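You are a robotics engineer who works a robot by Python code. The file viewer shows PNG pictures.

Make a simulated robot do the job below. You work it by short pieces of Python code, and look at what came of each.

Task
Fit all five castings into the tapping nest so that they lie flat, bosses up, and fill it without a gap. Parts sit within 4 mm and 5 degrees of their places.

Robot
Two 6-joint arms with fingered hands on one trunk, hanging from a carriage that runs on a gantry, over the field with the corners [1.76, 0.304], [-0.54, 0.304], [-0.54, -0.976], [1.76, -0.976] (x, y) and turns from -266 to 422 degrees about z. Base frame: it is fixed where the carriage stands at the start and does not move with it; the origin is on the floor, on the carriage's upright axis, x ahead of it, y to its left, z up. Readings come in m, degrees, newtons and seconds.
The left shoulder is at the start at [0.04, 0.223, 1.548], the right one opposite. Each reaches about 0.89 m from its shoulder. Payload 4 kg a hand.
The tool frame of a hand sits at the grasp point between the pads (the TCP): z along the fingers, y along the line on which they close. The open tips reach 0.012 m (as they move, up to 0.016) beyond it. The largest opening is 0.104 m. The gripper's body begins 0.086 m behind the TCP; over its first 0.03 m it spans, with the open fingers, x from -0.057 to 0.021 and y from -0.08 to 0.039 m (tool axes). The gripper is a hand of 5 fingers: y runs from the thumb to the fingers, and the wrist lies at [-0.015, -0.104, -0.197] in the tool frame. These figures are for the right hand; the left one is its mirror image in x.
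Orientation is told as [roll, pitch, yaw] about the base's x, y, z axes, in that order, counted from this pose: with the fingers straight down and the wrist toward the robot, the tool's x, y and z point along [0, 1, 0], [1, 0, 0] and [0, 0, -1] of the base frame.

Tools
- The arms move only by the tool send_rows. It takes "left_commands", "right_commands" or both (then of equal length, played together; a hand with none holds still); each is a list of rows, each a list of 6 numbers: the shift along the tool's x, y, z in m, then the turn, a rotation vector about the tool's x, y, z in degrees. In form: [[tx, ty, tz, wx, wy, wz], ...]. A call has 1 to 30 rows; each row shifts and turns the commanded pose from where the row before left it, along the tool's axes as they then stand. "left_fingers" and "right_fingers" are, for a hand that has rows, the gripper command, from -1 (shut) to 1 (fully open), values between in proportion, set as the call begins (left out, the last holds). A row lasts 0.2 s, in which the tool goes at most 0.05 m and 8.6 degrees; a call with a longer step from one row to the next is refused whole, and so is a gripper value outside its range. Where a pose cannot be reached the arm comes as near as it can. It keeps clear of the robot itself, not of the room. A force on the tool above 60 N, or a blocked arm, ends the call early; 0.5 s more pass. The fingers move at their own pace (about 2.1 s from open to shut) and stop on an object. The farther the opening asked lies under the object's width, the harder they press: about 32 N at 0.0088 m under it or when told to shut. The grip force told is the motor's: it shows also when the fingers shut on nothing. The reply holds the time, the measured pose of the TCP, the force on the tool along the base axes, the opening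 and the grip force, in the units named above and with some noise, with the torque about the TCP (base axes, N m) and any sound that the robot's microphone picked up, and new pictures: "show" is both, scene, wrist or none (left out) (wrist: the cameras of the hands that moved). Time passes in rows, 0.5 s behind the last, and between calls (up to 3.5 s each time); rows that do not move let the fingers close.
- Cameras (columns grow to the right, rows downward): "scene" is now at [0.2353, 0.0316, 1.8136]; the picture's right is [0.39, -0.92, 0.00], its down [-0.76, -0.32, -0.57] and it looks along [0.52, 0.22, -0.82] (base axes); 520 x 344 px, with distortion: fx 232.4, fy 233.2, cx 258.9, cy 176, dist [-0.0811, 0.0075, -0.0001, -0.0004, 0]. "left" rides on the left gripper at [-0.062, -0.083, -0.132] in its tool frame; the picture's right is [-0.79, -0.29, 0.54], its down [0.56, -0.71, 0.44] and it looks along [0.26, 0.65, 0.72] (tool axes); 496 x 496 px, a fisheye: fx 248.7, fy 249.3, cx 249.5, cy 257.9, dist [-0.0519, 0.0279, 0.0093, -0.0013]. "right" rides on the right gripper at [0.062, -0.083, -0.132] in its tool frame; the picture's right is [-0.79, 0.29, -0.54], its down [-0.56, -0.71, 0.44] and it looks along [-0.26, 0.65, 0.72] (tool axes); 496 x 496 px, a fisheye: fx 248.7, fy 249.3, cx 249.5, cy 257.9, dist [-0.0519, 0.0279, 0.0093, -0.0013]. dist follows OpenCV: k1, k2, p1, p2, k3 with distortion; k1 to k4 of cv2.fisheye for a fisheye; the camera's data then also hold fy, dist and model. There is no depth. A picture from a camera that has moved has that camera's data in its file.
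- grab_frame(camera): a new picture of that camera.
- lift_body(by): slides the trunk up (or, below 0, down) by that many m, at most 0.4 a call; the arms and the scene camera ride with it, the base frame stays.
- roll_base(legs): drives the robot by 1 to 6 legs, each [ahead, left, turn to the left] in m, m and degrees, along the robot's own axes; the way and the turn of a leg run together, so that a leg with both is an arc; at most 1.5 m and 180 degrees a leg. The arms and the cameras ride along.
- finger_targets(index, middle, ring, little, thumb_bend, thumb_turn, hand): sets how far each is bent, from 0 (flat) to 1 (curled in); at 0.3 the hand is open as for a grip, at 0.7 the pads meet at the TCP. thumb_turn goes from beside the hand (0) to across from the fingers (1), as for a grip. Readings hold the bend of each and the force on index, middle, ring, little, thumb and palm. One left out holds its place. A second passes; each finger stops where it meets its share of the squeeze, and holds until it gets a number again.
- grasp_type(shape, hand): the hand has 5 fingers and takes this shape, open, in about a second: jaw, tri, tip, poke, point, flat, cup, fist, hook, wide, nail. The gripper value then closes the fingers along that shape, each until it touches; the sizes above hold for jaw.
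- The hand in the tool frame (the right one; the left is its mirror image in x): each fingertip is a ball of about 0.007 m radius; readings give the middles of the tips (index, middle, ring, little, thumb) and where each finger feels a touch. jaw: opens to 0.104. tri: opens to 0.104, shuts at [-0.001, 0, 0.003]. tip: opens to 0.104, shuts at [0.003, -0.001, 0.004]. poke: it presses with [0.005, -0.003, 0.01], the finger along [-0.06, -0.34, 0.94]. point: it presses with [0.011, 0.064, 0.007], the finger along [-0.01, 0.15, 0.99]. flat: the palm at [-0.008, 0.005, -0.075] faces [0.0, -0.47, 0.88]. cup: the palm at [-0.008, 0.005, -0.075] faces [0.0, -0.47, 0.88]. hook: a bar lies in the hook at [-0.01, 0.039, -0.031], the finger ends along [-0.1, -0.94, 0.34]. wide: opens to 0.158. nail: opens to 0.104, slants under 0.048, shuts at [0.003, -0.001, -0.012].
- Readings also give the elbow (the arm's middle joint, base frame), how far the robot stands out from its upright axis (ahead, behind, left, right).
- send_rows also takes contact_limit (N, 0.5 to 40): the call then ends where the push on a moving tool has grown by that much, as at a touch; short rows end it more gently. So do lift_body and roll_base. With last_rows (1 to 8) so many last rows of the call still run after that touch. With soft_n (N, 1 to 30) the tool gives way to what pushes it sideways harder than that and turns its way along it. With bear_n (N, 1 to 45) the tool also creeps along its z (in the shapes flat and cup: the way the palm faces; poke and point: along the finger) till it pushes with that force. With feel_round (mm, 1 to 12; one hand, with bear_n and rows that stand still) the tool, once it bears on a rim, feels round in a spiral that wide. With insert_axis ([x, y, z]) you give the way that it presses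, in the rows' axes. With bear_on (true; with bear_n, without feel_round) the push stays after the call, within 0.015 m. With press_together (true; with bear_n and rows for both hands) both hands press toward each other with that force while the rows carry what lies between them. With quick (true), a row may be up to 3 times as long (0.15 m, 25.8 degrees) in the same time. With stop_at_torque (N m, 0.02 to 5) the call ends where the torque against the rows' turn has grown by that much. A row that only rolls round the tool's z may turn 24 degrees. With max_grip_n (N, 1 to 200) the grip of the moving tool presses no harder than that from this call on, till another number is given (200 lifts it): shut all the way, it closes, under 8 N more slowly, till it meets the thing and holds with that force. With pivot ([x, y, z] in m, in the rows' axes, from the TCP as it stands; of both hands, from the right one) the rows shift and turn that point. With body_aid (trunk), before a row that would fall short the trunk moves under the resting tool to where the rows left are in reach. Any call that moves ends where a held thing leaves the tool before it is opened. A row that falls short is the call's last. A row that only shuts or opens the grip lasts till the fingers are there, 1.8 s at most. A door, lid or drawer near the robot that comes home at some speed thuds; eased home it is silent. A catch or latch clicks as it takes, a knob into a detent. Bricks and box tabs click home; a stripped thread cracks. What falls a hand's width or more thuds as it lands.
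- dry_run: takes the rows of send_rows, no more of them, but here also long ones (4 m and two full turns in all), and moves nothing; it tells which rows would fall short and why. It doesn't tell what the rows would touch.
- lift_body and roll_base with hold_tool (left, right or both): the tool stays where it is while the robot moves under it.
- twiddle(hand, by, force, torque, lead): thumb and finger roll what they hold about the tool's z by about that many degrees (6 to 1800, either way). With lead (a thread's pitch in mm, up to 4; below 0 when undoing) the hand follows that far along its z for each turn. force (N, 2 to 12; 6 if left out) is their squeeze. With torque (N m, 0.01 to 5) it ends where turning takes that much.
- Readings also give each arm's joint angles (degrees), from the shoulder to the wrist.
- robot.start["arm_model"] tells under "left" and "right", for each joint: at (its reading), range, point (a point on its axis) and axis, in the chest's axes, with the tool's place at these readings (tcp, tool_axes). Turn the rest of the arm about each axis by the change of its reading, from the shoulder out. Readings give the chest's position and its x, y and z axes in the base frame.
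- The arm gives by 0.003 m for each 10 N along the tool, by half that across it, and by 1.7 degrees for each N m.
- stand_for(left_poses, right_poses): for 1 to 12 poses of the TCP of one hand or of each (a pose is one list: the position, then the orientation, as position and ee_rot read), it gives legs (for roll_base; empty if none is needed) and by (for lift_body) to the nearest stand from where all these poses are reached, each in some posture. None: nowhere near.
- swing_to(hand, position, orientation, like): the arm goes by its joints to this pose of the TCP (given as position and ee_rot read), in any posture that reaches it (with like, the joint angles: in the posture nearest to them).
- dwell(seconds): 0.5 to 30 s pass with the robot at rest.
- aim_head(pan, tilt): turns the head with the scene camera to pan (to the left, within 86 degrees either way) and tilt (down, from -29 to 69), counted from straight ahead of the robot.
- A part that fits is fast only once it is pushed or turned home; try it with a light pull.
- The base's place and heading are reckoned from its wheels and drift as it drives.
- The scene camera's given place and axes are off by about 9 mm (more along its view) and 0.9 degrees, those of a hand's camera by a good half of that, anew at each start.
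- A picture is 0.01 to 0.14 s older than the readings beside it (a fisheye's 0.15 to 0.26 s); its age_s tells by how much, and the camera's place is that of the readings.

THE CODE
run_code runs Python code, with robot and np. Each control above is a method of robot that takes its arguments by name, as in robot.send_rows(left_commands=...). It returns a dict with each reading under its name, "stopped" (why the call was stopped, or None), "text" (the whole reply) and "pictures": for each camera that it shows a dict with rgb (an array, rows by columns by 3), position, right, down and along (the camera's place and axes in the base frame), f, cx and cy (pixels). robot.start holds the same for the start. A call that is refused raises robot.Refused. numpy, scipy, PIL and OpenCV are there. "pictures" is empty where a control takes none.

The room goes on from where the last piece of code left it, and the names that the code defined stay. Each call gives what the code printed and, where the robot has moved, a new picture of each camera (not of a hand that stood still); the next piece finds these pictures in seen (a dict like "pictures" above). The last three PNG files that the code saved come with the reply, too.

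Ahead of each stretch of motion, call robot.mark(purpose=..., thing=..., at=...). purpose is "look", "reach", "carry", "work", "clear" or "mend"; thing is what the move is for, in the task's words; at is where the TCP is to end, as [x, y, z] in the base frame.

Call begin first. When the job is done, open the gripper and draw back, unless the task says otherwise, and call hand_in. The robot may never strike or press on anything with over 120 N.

Request:
begin()

```text
The code runs in /workdir/runs/start0.
t: 0.0
left_position: [0.4384, 0.4686, 1.1474]
left_ee_rot: [0.0, 0.0, 0.0]
left_contact_force: [0.1, -0.2, -0.3]
left_ft_torque: [0.03, 0.01, 0.01]
left_width: 0.1037
left_gripper_force: 0.1
left_shape: jaw
left_bend: [0.3, 0.3, 0.3, 0.3, 0.3, 0.98]
left_finger forces: [0.0, 0.0, 0.1, 0.1, 0.0, 0.0]
left_fingertips: [[-0.0109, 0.0583, 0.0033], [0.0097, 0.0599, 0.0037], [0.0301, 0.0589, 0.0005], [0.0554, 0.0549, -0.0181], [0.0001, -0.0587, 0.0018]]
left_joint angles: [-16.7, 56.8, 0.0, 114.4, 38.3, -53.2, 25.6]
left_elbow: [0.0108, 0.5117, 1.3579]
right_position: [0.6223, 0.0162, 0.982]
right_ee_rot: [0.0, 0.0, 0.0]
right_contact_force: [-0.4, 0.2, 0.2]
right_ft_torque: [0.01, -0.01, 0.01]
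right_width: 0.1039
right_gripper_force: 0.0
right_shape: jaw
right_bend: [0.3, 0.3, 0.3, 0.3, 0.3, 0.98]
right_finger forces: [0.1, 0.0, 0.0, 0.0, 0.0, 0.0]
right_fingertips: [[0.0111, 0.058, 0.0028], [-0.0103, 0.0585, 0.0046], [-0.0312, 0.0585, -0.0001], [-0.0544, 0.0546, -0.0178], [-0.0003, -0.0588, 0.0016]]
right_joint angles: [33.5, -16.1, 0.0, 41.8, 155.0, 40.9, -161.6]
right_elbow: [0.2487, -0.1307, 1.2882]
trunk travel left (down, up): [-0.721, 0.079]
robot x, y, heading: [0.0012, 0.0003, 0.0]
stands out: [0.698, 0.094, 0.59, 0.292]
chest position: [-0.001, -0.0004, 1.5485]
chest axes: [[1.0, 0.0, 0.0], [0.0, 1.0, 0.0], [0.0, 0.0, 1.0]]
head pan, tilt: [22.8, 55.5]
at 0 s; pictures: scene, right, left
```

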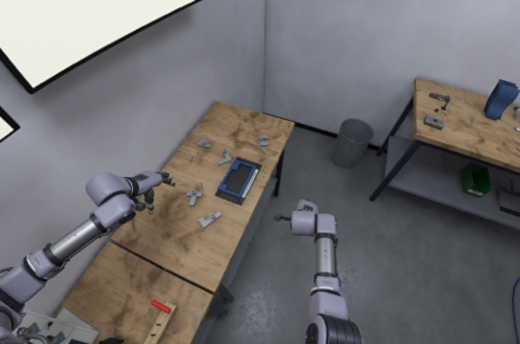

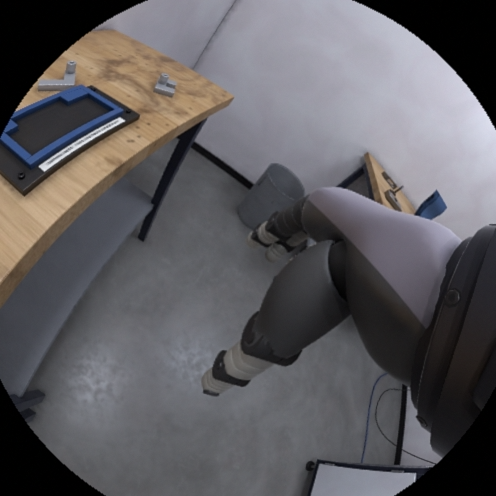

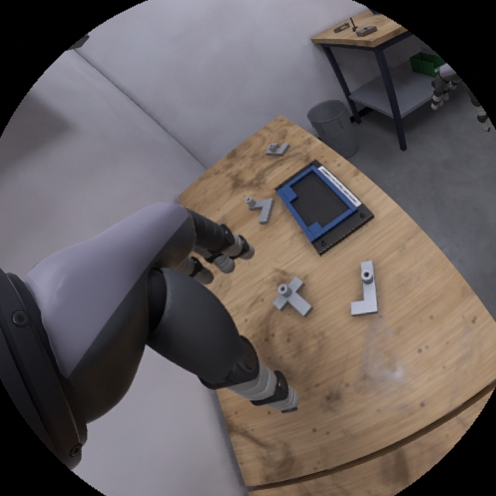

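```python
import numpy as np, cv2, os
from PIL import Image
print(os.getcwd())
for k,v in robot.start.items():
    if k not in ('pictures','text'): print(k, v)
for k,p in robot.start['pictures'].items():
    print(k,{a:(b if a!='rgb' else b.shape) for a,b in p.items()})
def save(img,name,box=None,s=1):
    if box: img=img[box[1]:box[3],box[0]:box[2]]
    img=cv2.resize(img,None,fx=s,fy=s,interpolation=cv2.INTER_CUBIC)
    Image.fromarray(img).save(name)
P=robot.start['pictures']
save(P['scene']['rgb'],'a.png',(150,90,310,250),6)
save(P['left']['rgb'],'b.png',(220,120,400,340),5)
save(P['right']['rgb'],'c.png',(0,40,200,210),5)
```

```text
/workdir/runs/start0
stopped None
t 0.0
left_position [0.4384, 0.4686, 1.1474]
left_ee_rot [0.0, 0.0, 0.0]
left_contact_force [0.1, -0.2, -0.3]
left_ft_torque [0.03, 0.01, 0.01]
left_width 0.1037
left_gripper_force 0.1
left_shape jaw
left_bend [0.3, 0.3, 0.3, 0.3, 0.3, 0.98]
left_finger forces [0.0, 0.0, 0.1, 0.1, 0.0, 0.0]
left_fingertips [[-0.0109, 0.0583, 0.0033], [0.0097, 0.0599, 0.0037], [0.0301, 0.0589, 0.0005], [0.0554, 0.0549, -0.0181], [0.0001, -0.0587, 0.0018]]
left_joint angles [-16.7, 56.8, 0.0, 114.4, 38.3, -53.2, 25.6]
left_elbow [0.0108, 0.5117, 1.3579]
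right_position [0.6223, 0.0162, 0.982]
right_ee_rot [0.0, 0.0, 0.0]
right_contact_force [-0.4, 0.2, 0.2]
right_ft_torque [0.01, -0.01, 0.01]
right_width 0.1039
right_gripper_force 0.0
right_shape jaw
right_bend [0.3, 0.3, 0.3, 0.3, 0.3, 0.98]
right_finger forces [0.1, 0.0, 0.0, 0.0, 0.0, 0.0]
right_fingertips [[0.0111, 0.058, 0.0028], [-0.0103, 0.0585, 0.0046], [-0.0312, 0.0585, -0.0001], [-0.0544, 0.0546, -0.0178], [-0.0003, -0.0588, 0.0016]]
right_joint angles [33.5, -16.1, 0.0, 41.8, 155.0, 40.9, -161.6]
right_elbow [0.2487, -0.1307, 1.2882]
trunk travel left (down, up) [-0.721, 0.079]
robot x, y, heading [0.0012, 0.0003, 0.0]
stands out [0.698, 0.094, 0.59, 0.292]
chest position [-0.001, -0.0004, 1.5485]
chest axes [[1.0, 0.0, 0.0], [0.0, 1.0, 0.0], [0.0, 0.0, 1.0]]
head pan, tilt [22.8, 55.5]
arm_model {'left': {'at': [-16.65, 56.83, 0.0, 114.45, 38.28, -53.2, 25.64], 'range': [[-66.0, 170.0], [-23.0, 147.0], [0.0, 0.0], [2.0, 144.0], [-164.0, 164.0], [-115.0, 115.0], [-172.0, 172.0]], 'point': [[0.04, 0.1523, 0.0], [0.04, 0.223, 0.0], [0.0238, 0.3094, -0.0541], [0.015, 0.511, -0.189], [0.1153, 0.4999, -0.2114], [0.3338, 0.4835, -0.2044], [0.3669, 0.4835, -0.2483]], 'axis': [[0.0, -1.0, 0.0], [0.9581, 0.0, -0.2866], [0.0, 0.0, 0.0], [-0.2399, -0.5471, -0.8019], [-0.937, 0.3464, 0.0439], [-0.3455, -0.9016, -0.2604], [-0.6019, 0.0, 0.7986]], 'slides': [False, False, False, False, False, False, False], 'tcp': [0.4382, 0.4685, -0.4016], 'tool_axes': [[0.0, 1.0, 0.0], [1.0, 0.0, 0.0], [0.0, 0.0, -1.0]]}, 'right': {'at': [33.54, -16.07, 0.0, 41.8, 155.02, 40.92, -161.59], 'range': [[-66.0, 170.0], [-23.0, 147.0], [0.0, 0.0], [2.0, 144.0], [-164.0, 164.0], [-115.0, 115.0], [-172.0, 172.0]], 'point': [[0.04, -0.1524, 0.0], [0.04, -0.223, 0.0], [0.0948, -0.1944, -0.0827], [0.2479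, -0.1278, -0.2589], [0.3339, -0.1018, -0.3101], [0.518, 0.0009, -0.3701], [0.5511, 0.0009, -0.414]], 'axis': [[0.0, -1.0, 0.0], [-0.8335, 0.0, -0.5525], [0.0, 0.0, 0.0], [0.1529, -0.9609, -0.2307], [0.9514, 0.2063, -0.2288], [-0.2515, 0.949, -0.1903], [0.6024, -0.0004, -0.7982]], 'slides': [False, False, False, False, False, False, False], 'tcp': [0.6226, 0.0159, -0.5672], 'tool_axes': [[0.0006, 1.0, 0.0], [1.0, -0.0006, 0.0007], [0.0007, 0.0, -1.0]]}}
scene {'position': array([0.2353, 0.0316, 1.8136]), 'right': array([ 0.3872, -0.922 ,  0.    ]), 'down': array([-0.7599, -0.3192, -0.5663]), 'along': array([ 0.5221,  0.2193, -0.8242]), 'f': 232.4, 'cx': 258.9, 'cy': 176.0, 'fy': 233.2, 'dist': array([-0.0811,  0.0075, -0.0001, -0.0004,  0.    ]), 'model': 'radial', 'age_s': 0.016, 'rgb': (344, 520, 3)}
right {'position': array([0.5418, 0.0773, 1.1141]), 'right': array([ 0.2888, -0.7886,  0.5429]), 'down': array([-0.7047, -0.5589, -0.437 ]), 'along': array([ 0.6481, -0.2563, -0.7172]), 'f': 248.7, 'cx': 249.5, 'cy': 257.9, 'fy': 249.3, 'dist': array([-0.0519,  0.0279,  0.0093, -0.0013]), 'model': 'fisheye', 'age_s': 0.158, 'rgb': (496, 496, 3)}
left {'position': array([0.3567, 0.4071, 1.2782]), 'right': array([-0.2882, -0.7887, -0.5429]), 'down': array([-0.7054,  0.5584, -0.4366]), 'along': array([ 0.6474,  0.2571, -0.7174]), 'f': 248.7, 'cx': 249.5, 'cy': 257.9, 'fy': 249.3, 'dist': array([-0.0519,  0.0279,  0.0093, -0.0013]), 'model': 'fisheye', 'age_s': 0.198, 'rgb': (496, 496, 3)}
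at 0 s; pictures: a.png, b.png, c.png
```

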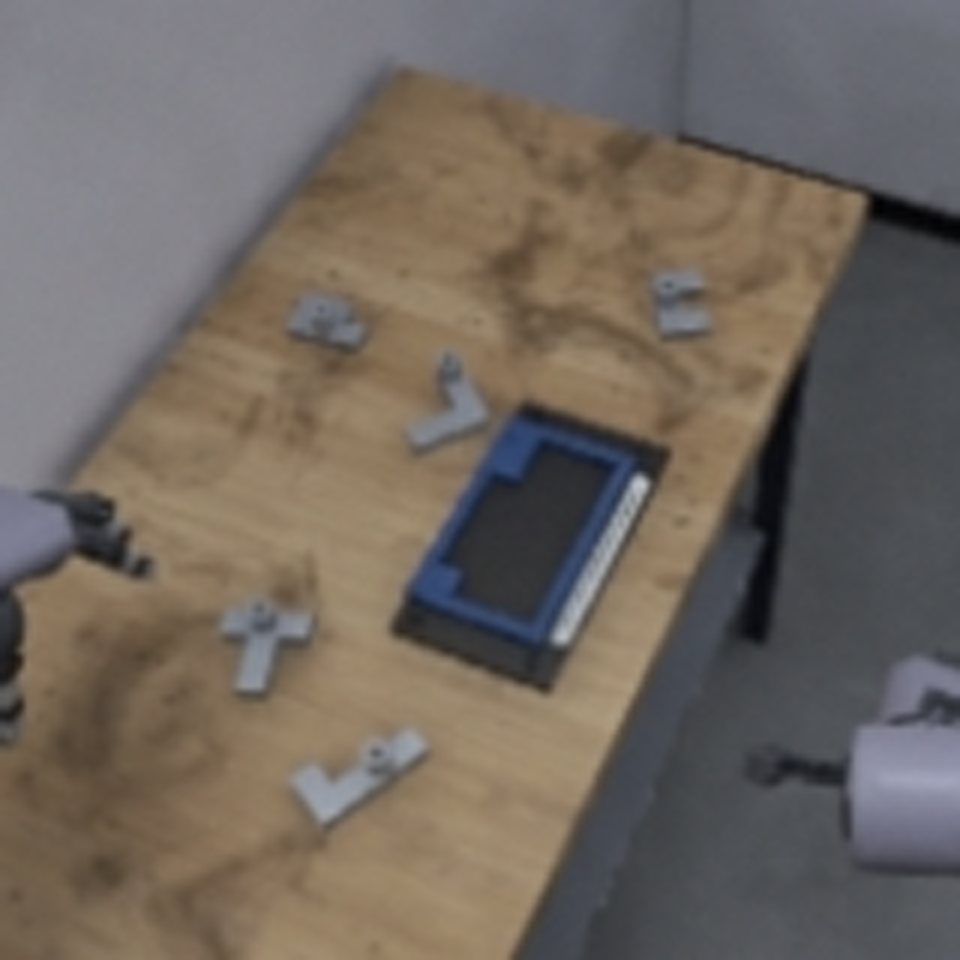

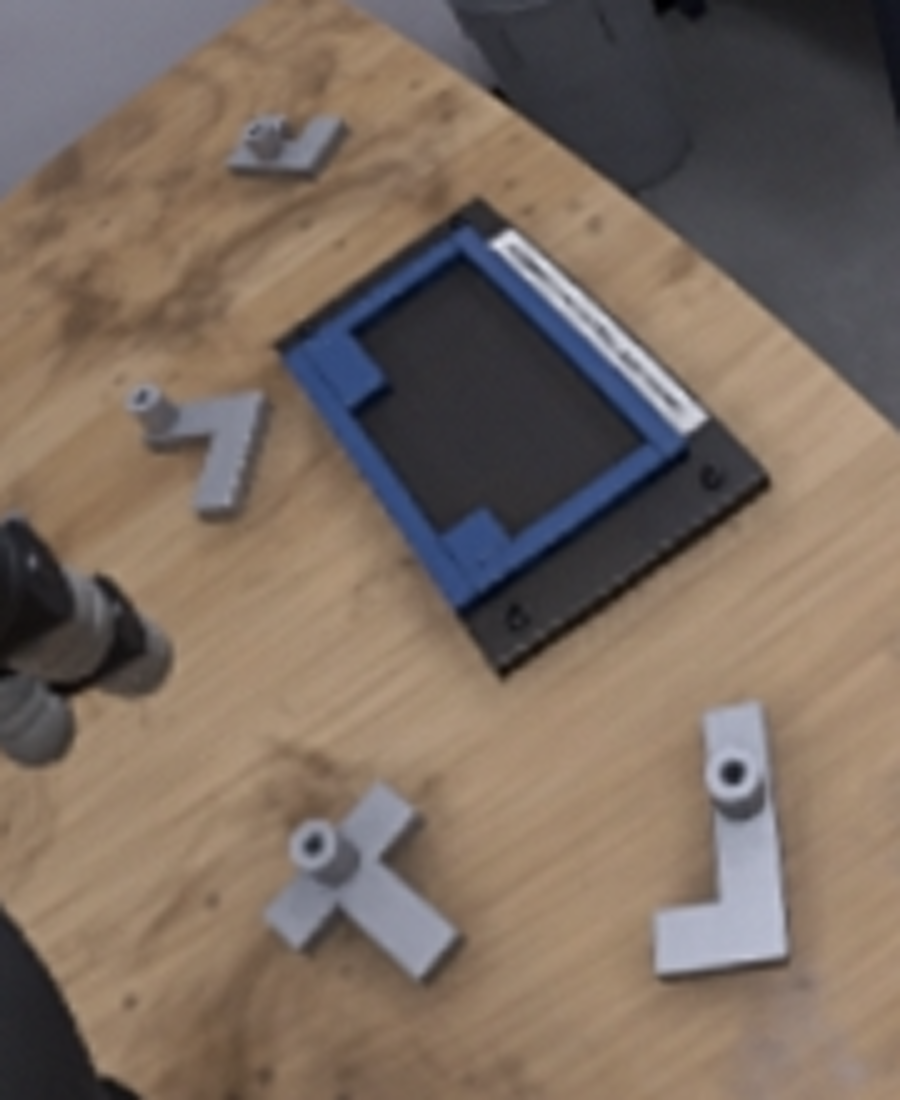

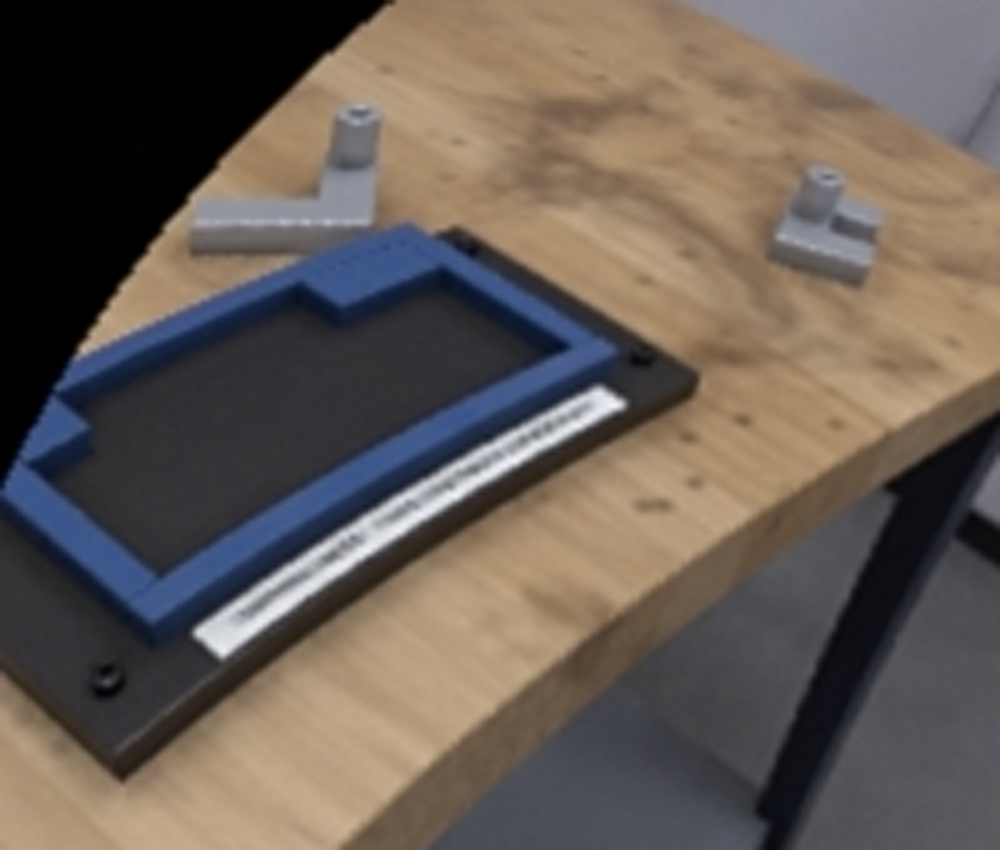

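```python
from scipy.spatial.transform import Rotation as Rot
from scipy.optimize import least_squares
def camR(p): return np.array([p['right'],p['down'],p['along']],float)
def proj(p,X):
    X=np.asarray(X,float); sh=X.shape[:-1]; X=X.reshape(-1,3)
    c=(X-np.array(p['position']))@camR(p).T
    d=p['dist']
    if p['model']=='fisheye':
        r=np.hypot(c[:,0],c[:,1]); th=np.arctan2(r,c[:,2])
        td=th*(1+d[0]*th**2+d[1]*th**4+d[2]*th**6+d[3]*th**8)
        s=td/np.maximum(r,1e-12); x=c[:,0]*s; y=c[:,1]*s
    else:
        a=c[:,0]/c[:,2]; b=c[:,1]/c[:,2]; r2=a*a+b*b
        k=1+d[0]*r2+d[1]*r2**2+d[4]*r2**3
        x=a*k+2*d[2]*a*b+d[3]*(r2+2*a*a); y=b*k+d[2]*(r2+2*b*b)+2*d[3]*a*b
    return np.stack([p['f']*x+p['cx'],p['fy']*y+p['cy']],-1).reshape(sh+(2,))
def ray(p,uv):
    x=(uv[0]-p['cx'])/p['f']; y=(uv[1]-p['cy'])/p['fy']; d=p['dist']
    if p['model']=='fisheye':
        td=np.hypot(x,y); th=td
        for _ in range(30): th=td/(1+d[0]*th**2+d[1]*th**4+d[2]*th**6+d[3]*th**8)
        c=np.array([x/td*np.sin(th),y/td*np.sin(th),np.cos(th)])
    else:
        a,b=x,y
        for _ in range(30):
            r2=a*a+b*b;k=1+d[0]*r2+d[1]*r2**2+d[4]*r2**3
            a=(x-2*d[2]*a*b-d[3]*(r2+2*a*a))/k; b=(y-d[2]*(r2+2*b*b)-2*d[3]*a*b)/k
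        c=np.array([a,b,1.]);c/=np.linalg.norm(c)
    v=c@camR(p); return np.array(p['position']),v/np.linalg.norm(v)
def onz(p,uv,z):
    o,v=ray(p,uv); return o+v*(z-o[2])/v[2]
def tri(obs):
    A=np.zeros((3,3));b=np.zeros(3)
    for p,uv in obs:
        o,v=ray(p,uv);M=np.eye(3)-np.outer(v,v);A+=M;b+=M@o
    X=np.linalg.solve(A,b)
    return X,[np.round(proj(p,X)-uv,1) for p,uv in obs]
def cs(u,v): return np.array([150+(u+.5)/6-.5,90+(v+.5)/6-.5])
def cl(u,v): return np.array([220+(u+.5)/5-.5,120+(v+.5)/5-.5])
def cr(u,v): return np.array([(u+.5)/5-.5,40+(v+.5)/5-.5])
S,L,R=P['scene'],P['left'],P['right']
np.set_printoptions(precision=4,suppress=True,linewidth=160)
print('plate near right',tri([(L,cl(770,480)),(R,cr(122,760))]),tri([(S,cs(548,686)),(L,cl(770,480)),(R,cr(122,760))]))
print('plate far right',tri([(L,cl(478,197)),(R,cr(697,374))]))
print('bolt',tri([(L,cl(712,475)),(R,cr(106,675))]))
print('frame near right',tri([(L,cl(688,442)),(R,cr(157,620))]))
print('inner near right',tri([(L,cl(645,438)),(R,cr(160,578))]))
print('inner far right',tri([(L,cl(465,256)),(R,cr(570,348))]))
print('V boss',tri([(L,cl(143,397)),(R,cr(358,113))]),tri([(S,cs(449,360)),(L,cl(143,397)),(R,cr(358,113))]))
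print('U boss',tri([(L,cl(260,130)),(R,cr(826,177))]))
print('T boss',tri([(L,cl(314,845)),(S,cs(260,612))]))
print('L boss',tri([(L,cl(733,772)),(S,cs(377,755))]))
```

```text
plate near right (array([0.639 , 0.2789, 0.8631]), [array([-2.3, -2.3]), array([-2.4,  5.2])]) (array([0.6451, 0.2857, 0.8667]), [array([1.3, 3.9]), array([-6.8, -3.3]), array([-2.3, -2.7])])
plate far right (array([0.8798, 0.2786, 0.8712]), [array([-0.7, -1.1]), array([-1.3,  1.5])])
bolt (array([0.6505, 0.2983, 0.8715]), [array([-1.8, -1.9]), array([-2. ,  4.1])])
frame near right (array([0.6673, 0.2975, 0.8774]), [array([-1.9, -2.1]), array([-2.3,  4.4])])
inner near right (array([0.6788, 0.3104, 0.8781]), [array([-1.2, -1.4]), array([-1.5,  2.8])])
inner far right (array([0.8406, 0.3095, 0.8785]), [array([-1.2, -1.8]), array([-2.1,  2.6])])
V boss (array([0.8838, 0.4878, 0.8912]), [array([-0.8, -1.2]), array([-1.2,  1.6])]) (array([0.8956, 0.4979, 0.8885]), [array([1.1, 2. ]), array([-4.4, -0.7]), array([0.3, 0.1])])
U boss (array([1.0293, 0.3418, 0.8947]), [array([-0.4, -0.9]), array([-1.,  1.])])
T boss (array([0.6113, 0.5178, 0.8862]), [array([-5.8, -2.9]), array([0.5, 2.7])])
L boss (array([0.5301, 0.3702, 0.9133]), [array([-5.3, -5.8]), array([-0.7,  3. ])])
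at 0 s; pictures: none, as the robot has not moved
```

```python
def grab(cam,n=6):
    ims=[];pos=[];ax=[]
    for i in range(n):
        r=robot.grab_frame(camera=cam); p=r['pictures'][cam]
        ims.append(p['rgb'].astype(np.float32));pos.append(p['position']);ax.append(camR(p))
    q=dict(p); q['rgbf']=np.mean(ims,0); q['rgb']=np.clip(q['rgbf']+.5,0,255).astype(np.uint8)
    q['r']={k:v for k,v in r.items() if k!='pictures'}
    q['allpos']=np.array(pos);q['allax']=np.array(ax)
    return q
def rect(p,x0,x1,y0,y1,z,res=0.0005):
    xs=np.arange(x0,x1,res); ys=np.arange(y1,y0,-res)
    X,Y=np.meshgrid(xs,ys); uv=proj(p,np.stack([X,Y,np.full_like(X,z)],-1)).astype(np.float32)
    return cv2.remap(p['rgb'],uv[...,0],uv[...,1],cv2.INTER_CUBIC)
S0=grab('scene');L0=grab('left');R0=grab('right')
print(L0['r']);print(L0['allpos'],L0['allax'][:,2])
Image.fromarray(rect(S0,0.42,1.12,0.22,0.72,0.87,0.0006)).save('a.png')
Image.fromarray(rect(L0,0.42,1.12,0.22,0.72,0.87,0.0006)).save('b.png')
Image.fromarray(rect(R0,0.42,1.12,0.22,0.72,0.87,0.0006)).save('c.png')
```

```text
{'stopped': None, 'text': 'taken', 'taken': ''}
[[0.3567 0.4071 1.2782]
 [0.3567 0.4071 1.2782]
 [0.3567 0.4071 1.2782]
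 [0.3567 0.4071 1.2782]
 [0.3567 0.4071 1.2782]
 [0.3567 0.4071 1.2782]] [[ 0.6474  0.2571 -0.7174]
 [ 0.6474  0.2571 -0.7174]
 [ 0.6474  0.2571 -0.7174]
 [ 0.6474  0.2571 -0.7174]
 [ 0.6474  0.2571 -0.7174]
 [ 0.6474  0.2571 -0.7174]]
at 0 s; pictures: a.png, b.png, c.png
```

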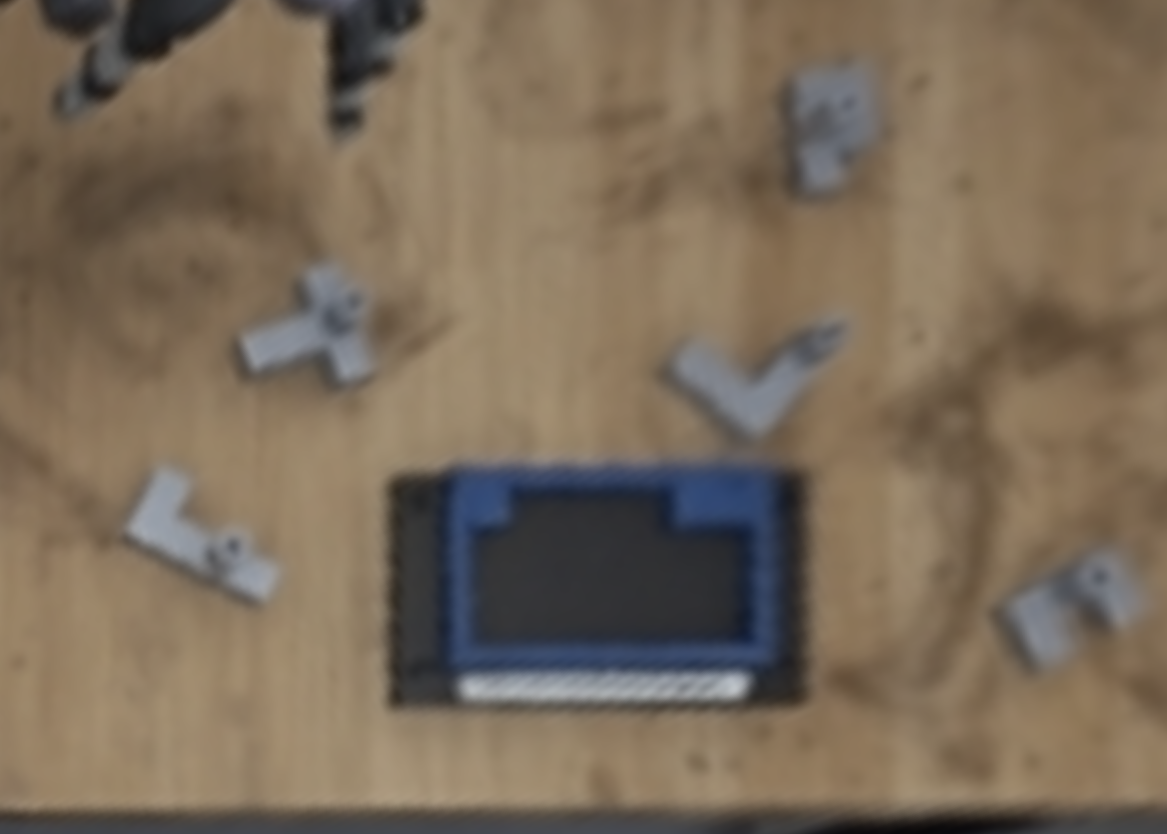

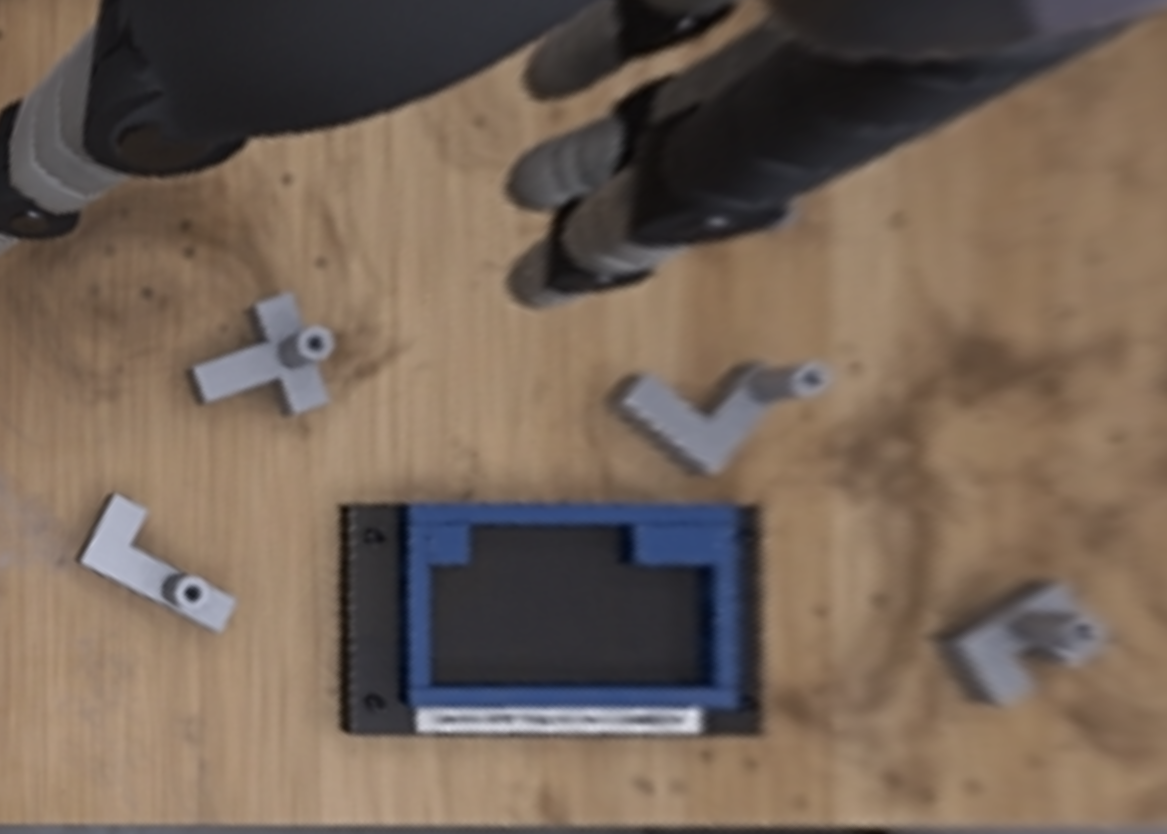

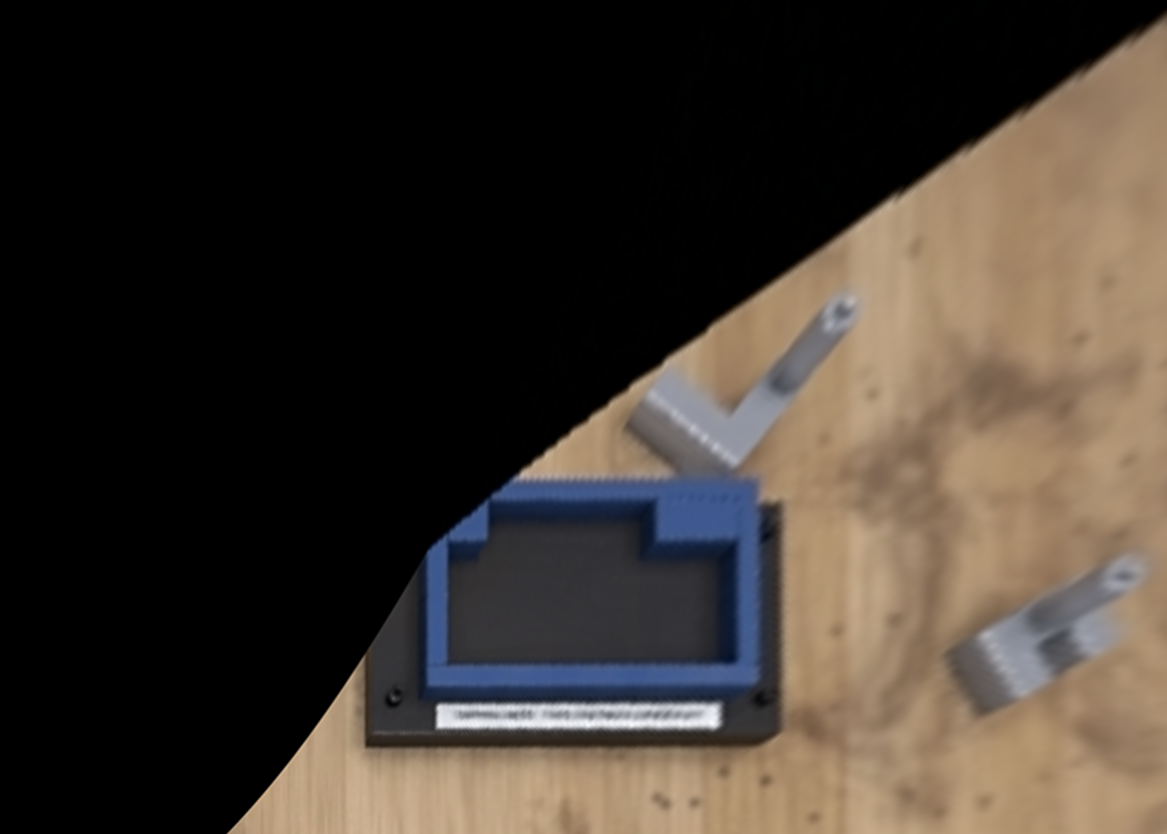

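```python
PIECES={'L':[(-2,0),(-1,0),(0,0),(1,0),(-2,1)],
'T':[(0,0),(0,1),(0,-1),(-1,0),(-2,0)],
'V':[(0,0),(-1,0),(-2,0),(-2,1),(-2,2)],
'U':[(-1,0),(0,0),(1,0),(-1,-1),(1,-1)],
'P':[(0,0),(1,0),(0,1),(1,1),(0,-1)]}
CELLS={(i,j) for i in range(7) for j in range(4)}-{(0,3),(5,3),(6,3)}
def rotc(c,k):
    for _ in range(k): c=[(-y,x) for x,y in c]
    return c
def solve(pcs,free,acc,out):
    if not pcs: out.append(dict(acc));return
    t=min(free)
    for n in pcs:
        for k in range(4):
            c=rotc(pcs[n],k); m=min(c); o=(t[0]-m[0],t[1]-m[1])
            s={(x+o[0],y+o[1]) for x,y in c}
            if s<=free: solve({a:b for a,b in pcs.items() if a!=n},free-s,acc+[(n,(k,o,s))],out)
def show(sol):
    for j in range(3,-1,-1):
        print(''.join(next((n.lower() if v[1]==(i,j) else n for n,v in sol.items() if (i,j) in v[2]),'#') for i in range(7)))
    print({n:(v[0]*90,v[1]) for n,v in sol.items()})
out=[];solve(PIECES,CELLS,[],out)
for s in out: show(s)
print('mirror P');o2=[];pp=dict(PIECES);pp['P']=[(-x,y) for x,y in pp['P']];solve(pp,CELLS,[],o2)
for s in o2: show(s)
import inspect
print([m for m in dir(robot) if not m.startswith('_')])
print(robot.stand_for(left_poses=[[0.53,0.37,0.89,0,0,90],[0.61,0.52,0.89,0,0,90],[0.76,0.35,0.9,0,0,90]],right_poses=[[0.885,0.49,0.89,0,0,90],[1.03,0.34,0.89,0,0,90],[0.91,0.64,0.89,0,0,90],[0.76,0.35,0.9,0,0,90]]))
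```

```text
#LlLL##
PPTULUv
pPTUuUV
PTtTVVV
{'P': (0, (0, 1)), 'T': (270, (2, 0)), 'L': (180, (2, 3)), 'U': (180, (4, 1)), 'V': (90, (6, 2))}
mirror P
['Refused', 'start']
{'stopped': None, 'text': 'legs: None\nby: None', 'legs': None, 'by': None, 'pictures': {}}
at 0 s; pictures: scene
```

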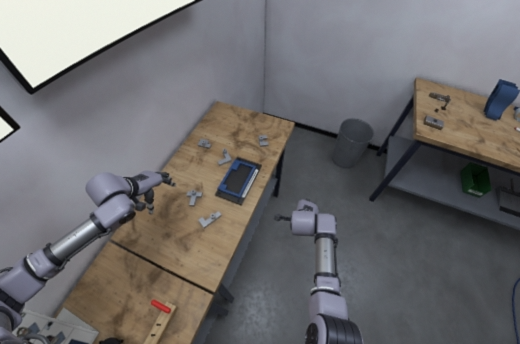

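```python
AM=robot.start['arm_model']
R0T=np.array([[0,1,0],[1,0,0],[0,0,-1.]]).T
def rpy2R(rpy): return Rot.from_euler('xyz',rpy,degrees=True).as_matrix()@R0T
def R2rpy(R): return Rot.from_matrix(R@R0T.T).as_euler('xyz',degrees=True)
JI=[0,1,3,4,5,6]
def rod(a,t):
    K=np.array([[0,-a[2],a[1]],[a[2],0,-a[0]],[-a[1],a[0],0]]);return np.eye(3)+np.sin(t)*K+(1-np.cos(t))*K@K
ARM={}
for h in AM:
    m=AM[h]; ax=np.array(m['axis'])[JI]; ax/=np.linalg.norm(ax,axis=1)[:,None]
    ARM[h]=dict(at=np.radians(np.array(m['at'])[JI]),rg=np.radians(np.array(m['range'])[JI]),pt=np.array(m['point'])[JI],ax=ax,tcp=np.array(m['tcp']),R=np.array(m['tool_axes']).T)
def fk(h,q):
    a=ARM[h];R=np.eye(3);t=np.zeros(3);pts=[];axs=[]
    for i in range(6):
        pts.append(R@a['pt'][i]+t);axs.append(R@a['ax'][i])
        Ri=rod(a['ax'][i],q[i]-a['at'][i]); ti=a['pt'][i]-Ri@a['pt'][i]
        t=R@ti+t;R=R@Ri
    return R@a['tcp']+t,R@a['R'],np.array(pts),np.array(axs)
def jac(h,q):
    p,R,pts,axs=fk(h,q);return np.vstack([np.cross(axs,p-pts).T,axs.T*0.25]),p,R
def ik(h,p,R,q0,it=40):
    q=np.array(q0,float);rg=ARM[h]['rg']
    for _ in range(it):
        J,pc,Rc=jac(h,q);e=np.r_[p-pc,0.25*Rot.from_matrix(R@Rc.T).as_rotvec()]
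        if np.linalg.norm(e)<2e-4:return q,True
        dq=J.T@np.linalg.solve(J@J.T+1e-4*np.eye(6),e); m=np.abs(dq).max()
        if m>0.4:dq*=0.4/m
        q=np.clip(q+dq,rg[:,0],rg[:,1])
    return q,False
def Rz(d): return rod(np.array([0,0,1.]),np.radians(d))
def margin(h,q):
    rg=ARM[h]['rg'];return np.degrees(np.minimum(q-rg[:,0],rg[:,1]-q).min()),np.linalg.svd(jac(h,q)[0])[1][-1]
import time;t0=time.time()
# yaw range, continuing from a natural posture, for points in chest frame (left arm)
q=ARM['left']['at']
for dz in (-0.45,-0.55,-0.62):
  for (x,y) in [(0.3,0),(0.4,0),(0.5,0),(0.3,0.25),(0.4,0.25),(0.5,0.25),(0.6,0.15),(0.4,-0.2),(0.4,0.45)]:
    p=np.array([x,y,dz]);q0,ok=ik('left',p,rpy2R([0,0,-30]),q,100)
    if not ok: print(dz,x,y,'no');continue
    lim=[]
    for sg in(-1,1):
        qq=q0;yw=-30
        while abs(yw)<300:
            q2,ok=ik('left',p,rpy2R([0,0,yw+sg*5]),qq)
            if not ok or margin('left',q2)[0]<4 or np.abs(q2-qq).max()>0.4:break
            qq=q2;yw+=sg*5
        lim.append((yw,np.round(np.degrees(qq)).astype(int).tolist()))
    print(dz,x,y,np.round(np.degrees(q0)),lim)
print(time.time()-t0)
```

```text
-0.45 0.3 0 no
-0.45 0.4 0 no
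-0.45 0.5 0 no
-0.45 0.3 0.25 [-29.  14. 138.  25. -72. -19.] [(-105, [-8, 25, 125, 66, -108, -75]), (15, [-29, -18, 135, -18, -67, 2])]
-0.45 0.4 0.25 [-10.  10. 125.  25. -80. -22.] [(-95, [7, 18, 109, 59, -109, -73]), (30, [-10, -18, 118, -32, -72, 21])]
-0.45 0.5 0.25 [  7.   7. 107.  24. -81. -26.] [(-95, [25, 12, 84, 50, -109, -83]), (110, [26, -15, 69, -49, -109, 108])]
-0.45 0.6 0.15 [ 24.  -9.  83.   9. -74. -29.] [(-110, [57, -3, 28, 34, -96, -107]), (10, [21, -19, 80, -27, -65, 15])]
-0.45 0.4 -0.2 no
-0.45 0.4 0.45 [-22.  61. 110.  67. -43. -18.] [(-105, [15, 42, 83, 77, -109, -100]), (105, [7, 12, 96, -25, -110, 95])]
-0.55 0.3 0 no
-0.55 0.4 0 no
-0.55 0.5 0 no
-0.55 0.3 0.25 [-29.   9. 121.  25. -59. -30.] [(-115, [-5, 13, 105, 50, -110, -102]), (40, [-28, -19, 110, -42, -52, 44])]
-0.55 0.4 0.25 [-11.   7. 108.  25. -64. -31.] [(-110, [11, 10, 86, 46, -108, -102]), (130, [13, -14, 70, -41, -110, 132])]
-0.55 0.5 0.25 [  6.   5.  91.  25. -65. -33.] [(-145, [51, 1, 19, 21, -101, -148]), (155, [46, -8, 21, -16, -103, 164])]
-0.55 0.6 0.15 [ 24.  -8.  65.  12. -57. -33.] [(-80, [47, -2, 30, 37, -72, -89]), (75, [43, -19, 17, -55, -71, 111])]
-0.55 0.4 -0.2 no
-0.55 0.4 0.45 [-12.  41.  94.  62. -49. -37.] [(-120, [25, 28, 55, 52, -110, -132]), (145, [19, 11, 63, -14, -111, 137])]
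-0.62 0.3 0 no
-0.62 0.4 0 no
-0.62 0.5 0 no
-0.62 0.3 0.25 [-26.   7. 107.  28. -49. -38.] [(-130, [1, 6, 85, 35, -110, -126]), (155, [3, -11, 73, -25, -111, 158])]
-0.62 0.4 0.25 [ -9.   6.  94.  27. -54. -38.] [(-170, [26, -3, 46, 5, -109, -168]), (160, [24, -8, 46, -17, -106, 166])]
-0.62 0.5 0.25 [  8.   4.  76.  27. -53. -40.] [(-100, [39, 7, 28, 42, -82, -116]), (115, [38, -11, 17, -39, -82, 139])]
-0.62 0.6 0.15 [ 29.  -6.  45.  17. -42. -38.] [(-50, [38, -3, 31, 34, -48, -67]), (45, [36, -15, 15, -64, -46, 96])]
-0.62 0.4 -0.2 no
-0.62 0.4 0.45 [ -5.  33.  78.  63. -48. -51.] [(-100, [32, 27, 30, 54, -90, -132]), (175, [41, 13, 13, 0, -91, 164])]
1.578246831893921
at 0 s; pictures: none, as the robot has not moved
```

```python
def rodv(a,t):
    K=np.array([[0,-a[2],a[1]],[a[2],0,-a[0]],[-a[1],a[0],0]]);return np.eye(3)+np.sin(t)[:,None,None]*K+(1-np.cos(t))[:,None,None]*(K@K)
def jacv(h,q):
    a=ARM[h];n=len(q);R=np.tile(np.eye(3),(n,1,1));t=np.zeros((n,3));pts=[];axs=[]
    for i in range(6):
        pts.append(R@a['pt'][i]+t);axs.append(R@a['ax'][i])
        Ri=rodv(a['ax'][i],q[:,i]-a['at'][i]);ti=a['pt'][i]-Ri@a['pt'][i]
        t=np.einsum('nij,nj->ni',R,ti)+t;R=R@Ri
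    p=R@a['tcp']+t;pts=np.stack(pts,1);axs=np.stack(axs,1)
    J=np.concatenate([np.cross(axs,p[:,None]-pts),axs*0.25],2).transpose(0,2,1)
    return J,p,R@a['R']
def ikv(h,p,R,q,it=12):
    rg=ARM[h]['rg'];q=q.copy()
    for _ in range(it):
        J,pc,Rc=jacv(h,q);e=np.c_[p-pc,0.25*Rot.from_matrix(R@Rc.transpose(0,2,1)).as_rotvec()]
        dq=np.einsum('nji,nj->ni',J,np.linalg.solve(J@J.transpose(0,2,1)+1e-4*np.eye(6),e[...,None])[...,0])
        dq*=np.minimum(1,0.4/np.abs(dq).max(1))[:,None]
        q=np.clip(q+dq,rg[:,0]-0.3,rg[:,1]+0.3)
    ok=np.linalg.norm(e,axis=1)<1e-3
    mg=np.degrees(np.minimum(q-rg[:,0],rg[:,1]-q).min(1));sv=np.linalg.svd(J,compute_uv=False)[:,-1]
    return q,ok,mg,sv
gx=np.arange(0.1,0.76,0.03);gy=np.arange(0.0,0.85,0.03);gw=np.arange(-180,181,10)
GX,GY=np.meshgrid(gx,gy,indexing='ij')
MAP={}
t0=time.time()
for dz in (-0.45,-0.5,-0.55,-0.6,-0.65):
    p=np.c_[GX.ravel(),GY.ravel(),np.full(GX.size,dz)]
    q0=np.tile(np.radians([0,15,95,25,-60,-10]),(len(p),1))
    q0,ok,mg,sv=ikv('left',p,rpy2R([0,0,0]),q0,40)
    M=np.full((len(p),len(gw)),-20.)
    for sg in (1,-1):
        q=q0
        for k in range(0,19):
            q,ok,mg,sv=ikv('left',p,rpy2R([0,0,sg*k*10]),q,8)
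            M[:,18+sg*k]=np.where(ok,np.minimum(mg,(sv-0.02)*600),-20)
    MAP[dz]=M.reshape(len(gx),len(gy),-1)
print(time.time()-t0)
for dz in MAP:
    print(dz);print(((MAP[dz]>8).sum(2))[::2,::2])
```

```text
8.441256046295166
-0.45
[[ 0  0  0  0  0  3  1  0  0  0  0  0  0  0  0]
 [ 0  0  0  0  0  0  4  0  0  0  0  0  0  0  0]
 [ 0  0  0  0  0  0  5  8  3  0  5  1  2  0  0]
 [ 0  0  0  1  4  9 11  0  4  3  3  0  5  0  6]
 [ 0  0  0  6 10 16 21  9 14 12  7 11  2 12  6]
 [ 0  0  1  6 11 20 20 20 21 20 21 20 15 10  0]
 [ 0  0  4  7 11 20 20 20 21 21 21 16 12  0  0]
 [ 0  2  6  9 13 20 21 21 22 19 16 12  5  0  0]
 [ 0  5  9 12 24 24 21 20 17 14 11  5  0  0  0]
 [ 0  4  7 11 17 16 15 14 11  8  0  0  0  0  0]
 [ 0  1  4 10 10 10  8  6  0  0  0  0  0  0  0]
 [ 0  0  0  0  0  0  0  0  0  0  0  0  0  0  0]]
-0.5
[[ 0  0  0  0  0  4  5  4  4  0  0  8  3  0  0]
 [ 0  0  0  0  2  8  8  6  4  0  0  0  0  0  5]
 [ 0  0  0  3  9 17 19  9  0  8  6  0  1  0  6]
 [ 0  0  1  7 11 17 24 19 19  0  9  0  0 12  0]
 [ 0  0  2  7 12 22 23 22 23 20 20 20 16 11  0]
 [ 0  0  4  8 12 22 22 22 22 23 23 18 13  0  0]
 [ 0  0  5  9 13 22 22 23 24 23 18 14  0  0  0]
 [ 0  6  8 11 18 23 25 24 20 17 14  9  0  0  0]
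 [ 0  5  8 12 21 20 19 18 15 12  7  0  0  0  0]
 [ 0  2  7 11 14 14 13 11  8  3  0  0  0  0  0]
 [ 0  0  5  7  7  7  4  0  0  0  0  0  0  0  0]
 [ 0  0  0  0  0  0  0  0  0  0  0  0  0  0  0]]
-0.55
[[ 0  0  0  7  6  6  7  7  7 11 14 10  0  0  0]
 [ 0  0  0  9 14 21 20 21  9  8 16  8 14  0  0]
 [ 0  0  4  8 13 20 26 26 20 27 29  6 13 10  0]
 [ 0  0  4  9 13 24 25 25 25 24 22 19 14  0  0]
 [ 0  0  5  9 13 24 24 24 24 26 25 19 14  0  0]
 [ 0  0  6 10 14 23 24 24 25 25 20 15  0  0  0]
 [ 0  4  9 11 18 25 25 27 24 19 15 11  3  0  0]
 [ 0  5 10 13 25 24 23 20 18 14 10  0  0  0  0]
 [ 0  4  7 11 18 17 16 14 11  8  0  0  0  0  0]
 [ 0  2  6 11 11 11  9  7  2  0  0  0  0  0  0]
 [ 0  0  0  0  0  0  0  0  0  0  0  0  0  0  0]
 [ 0  0  0  0  0  0  0  0  0  0  0  0  0  0  0]]
-0.6
[[ 0  0  5 10 12 20 22 25 25 16 18  7 12  7  0]
 [ 0  0  6 11 15 28 29 25 30 31 12  4 13  7  0]
 [ 0  0  6 10 15 27 27 27 27 26 22 16 12  0  0]
 [ 0  0  7 10 14 26 26 26 28 31 24 16 10  0  0]
 [ 0  0  8 11 15 26 26 27 29 27 20 15  0  0  0]
 [ 0  1 10 12 21 27 28 31 25 20 16 11  3  0  0]
 [ 0  7 12 15 29 28 26 23 19 15 11  0  0  0  0]
 [ 0  5  9 13 20 20 19 16 14 10  0  0  0  0  0]
 [ 0  3  7 12 14 14 12 10  7  0  0  0  0  0  0]
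 [ 0  0  3  6  6  5  2  0  0  0  0  0  0  0  0]
 [ 0  0  0  0  0  0  0  0  0  0  0  0  0  0  0]
 [ 0  0  0  0  0  0  0  0  0  0  0  0  0  0  0]]
-0.65
[[ 0  0  8 16 18 29 29 31 24 14  5  1  1  3  0]
 [ 6  0  8 14 18 30 30 30 25 25 18 14  0  3  0]
 [ 0  0  9 13 21 29 30 32 33 26 19 12  7  0  0]
 [ 0  0 11 13 21 29 31 32 32 26 17 10  0  0  0]
 [ 0  2 13 16 25 31 32 32 26 21 16  0  0  0  0]
 [ 0  7 13 19 32 30 28 24 19 16 11  4  0  0  0]
 [ 0  5 10 14 22 22 20 17 14 11  0  0  0  0  0]
 [ 0  4  7 13 16 15 13 12  8  0  0  0  0  0  0]
 [ 0  1  7  9  8  8  6  0  0  0  0  0  0  0  0]
 [ 0  0  0  0  0  0  0  0  0  0  0  0  0  0  0]
 [ 0  0  0  0  0  0  0  0  0  0  0  0  0  0  0]
 [ 0  0  0  0  0  0  0  0  0  0  0  0  0  0  0]]
at 0 s; pictures: none, as the robot has not moved
```

```python
from scipy.interpolate import RegularGridInterpolator as RGI
dzs=sorted(MAP);INT=RGI((dzs,gx,gy,gw),np.array([MAP[d] for d in dzs]),bounds_error=False,fill_value=-20)
C=0.0232;N0=np.array([0.679,0.311])
PICK={'L':(0.531,0.362,-28),'T':(0.600,0.509,20),'V':(0.882,0.488,50),'U':(1.035,0.342,35),'P':(0.895,0.635,5)}
SOL={n:(v[0]*90,v[1]) for n,v in out[0].items()}
gs=np.arange(-180,181,10.)
def score(h,bx,by,hd,dz,detail=False):
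    m=1 if h=='left' else -1;Rm=Rz(-hd)[:2,:2];res={}
    for n,(x,y,a) in PICK.items():
        pl=N0+(np.array(SOL[n][1])+.5)*C;d=(SOL[n][0]-a+180)%360-180
        p1=Rm@(np.array([x,y])-[bx,by]);p2=Rm@(pl-[bx,by])
        s=np.full(len(gs),99.)
        for p,g in((p1,gs),(p2,gs+d)):
            for z in(dz,dz+0.06):
                s=np.minimum(s,INT(np.c_[np.full(len(gs),z),np.full(len(gs),p[0]),np.full(len(gs),m*p[1]),m*g]))
        res[n]=(round(s.max(),1),gs[s.argmax()]+hd,d,(gs[s>8]+hd).tolist())
    return res if detail else min(v[0] for v in res.values())
best=[];t0=time.time()
for h in('left','right'):
  m=1 if h=='left' else -1
  for dz in(-0.55,-0.6,-0.65):
    for hd in range(0,181,15):
      for cx in np.arange(0.25,0.51,0.05):
        for cy in np.arange(0.25,0.51,0.05):
            b=np.array([0.76,0.36])-Rz(hd)[:2,:2]@[cx,m*cy]
            if b[1]>0.3:continue
            best.append((score(h,b[0],b[1],hd,dz),h,round(b[0],3),round(b[1],3),hd,dz))
best.sort(reverse=True);print(time.time()-t0)
for b in best[:25]:print(b)
for b in [b for b in best if b[1]=='left'][:8]:print(b)
print(score(*best[0][1:],detail=True))
```

```text
9.675256729125977
(np.float64(20.8), 'left', np.float64(1.21), np.float64(0.06), 90, -0.6)
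(np.float64(18.9), 'left', np.float64(1.21), np.float64(0.01), 90, -0.55)
(np.float64(18.8), 'left', np.float64(1.26), np.float64(0.11), 90, -0.6)
(np.float64(18.3), 'right', np.float64(0.261), np.float64(0.235), 75, -0.6)
(np.float64(18.3), 'left', np.float64(1.272), np.float64(0.187), 105, -0.6)
(np.float64(16.7), 'right', np.float64(0.309), np.float64(0.222), 75, -0.6)
(np.float64(16.7), 'left', np.float64(1.281), np.float64(0.257), 120, -0.6)
(np.float64(16.6), 'left', np.float64(1.259), np.float64(0.235), 105, -0.65)
(np.float64(16.0), 'left', np.float64(1.224), np.float64(0.174), 105, -0.65)
(np.float64(15.5), 'left', np.float64(1.21), np.float64(-0.04), 90, -0.55)
(np.float64(15.5), 'left', np.float64(0.675), np.float64(-0.093), 30, -0.6)
(np.float64(15.4), 'left', np.float64(1.178), np.float64(-0.011), 75, -0.6)
(np.float64(15.3), 'left', np.float64(1.211), np.float64(0.222), 105, -0.65)
(np.float64(15.1), 'left', np.float64(1.259), np.float64(0.235), 105, -0.6)
(np.float64(14.8), 'left', np.float64(1.308), np.float64(0.248), 105, -0.6)
(np.float64(14.7), 'left', np.float64(1.237), np.float64(0.125), 105, -0.6)
(np.float64(14.6), 'right', np.float64(0.5), np.float64(-0.02), 105, -0.6)
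(np.float64(14.6), 'left', np.float64(0.795), np.float64(-0.1), 45, -0.6)
(np.float64(14.3), 'right', np.float64(0.296), np.float64(0.174), 75, -0.6)
(np.float64(14.1), 'left', np.float64(1.16), np.float64(0.06), 90, -0.65)
(np.float64(13.7), 'left', np.float64(1.165), np.float64(-0.059), 75, -0.6)
(np.float64(13.6), 'left', np.float64(1.26), np.float64(0.11), 90, -0.65)
(np.float64(13.5), 'right', np.float64(0.307), np.float64(0.275), 60, -0.6)
(np.float64(13.4), 'right', np.float64(0.888), np.float64(-0.118), 150, -0.65)
(np.float64(13.4), 'left', np.float64(1.285), np.float64(0.138), 105, -0.55)
(np.float64(20.8), 'left', np.float64(1.21), np.float64(0.06), 90, -0.6)
(np.float64(18.9), 'left', np.float64(1.21), np.float64(0.01), 90, -0.55)
(np.float64(18.8), 'left', np.float64(1.26), np.float64(0.11), 90, -0.6)
(np.float64(18.3), 'left', np.float64(1.272), np.float64(0.187), 105, -0.6)
(np.float64(16.7), 'left', np.float64(1.281), np.float64(0.257), 120, -0.6)
(np.float64(16.6), 'left', np.float64(1.259), np.float64(0.235), 105, -0.65)
(np.float64(16.0), 'left', np.float64(1.224), np.float64(0.174), 105, -0.65)
(np.float64(15.5), 'left', np.float64(1.21), np.float64(-0.04), 90, -0.55)
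{'L': (np.float64(33.1), np.float64(180.0), -152, [130.0, 140.0, 150.0, 160.0, 170.0, 180.0, 190.0, 200.0, 210.0, 220.0, 230.0]), 'T': (np.float64(23.0), np.float64(120.0), -110, [90.0, 100.0, 110.0, 120.0, 130.0, 140.0, 150.0]), 'V': (np.float64(30.4), np.float64(90.0), 40, [-10.0, 0.0, 10.0, 20.0, 30.0, 40.0, 50.0, 60.0, 70.0, 80.0, 90.0, 100.0, 110.0, 120.0, 130.0, 140.0, 150.0, 160.0]), 'U': (np.float64(22.1), np.float64(10.0), 145, [-10.0, 0.0, 10.0, 20.0, 30.0, 40.0, 50.0, 60.0]), 'P': (np.float64(20.8), np.float64(130.0), -5, [40.0, 50.0, 60.0, 100.0, 110.0, 120.0, 130.0, 140.0, 150.0, 160.0, 170.0])}
at 0 s; pictures: none, as the robot has not moved
```

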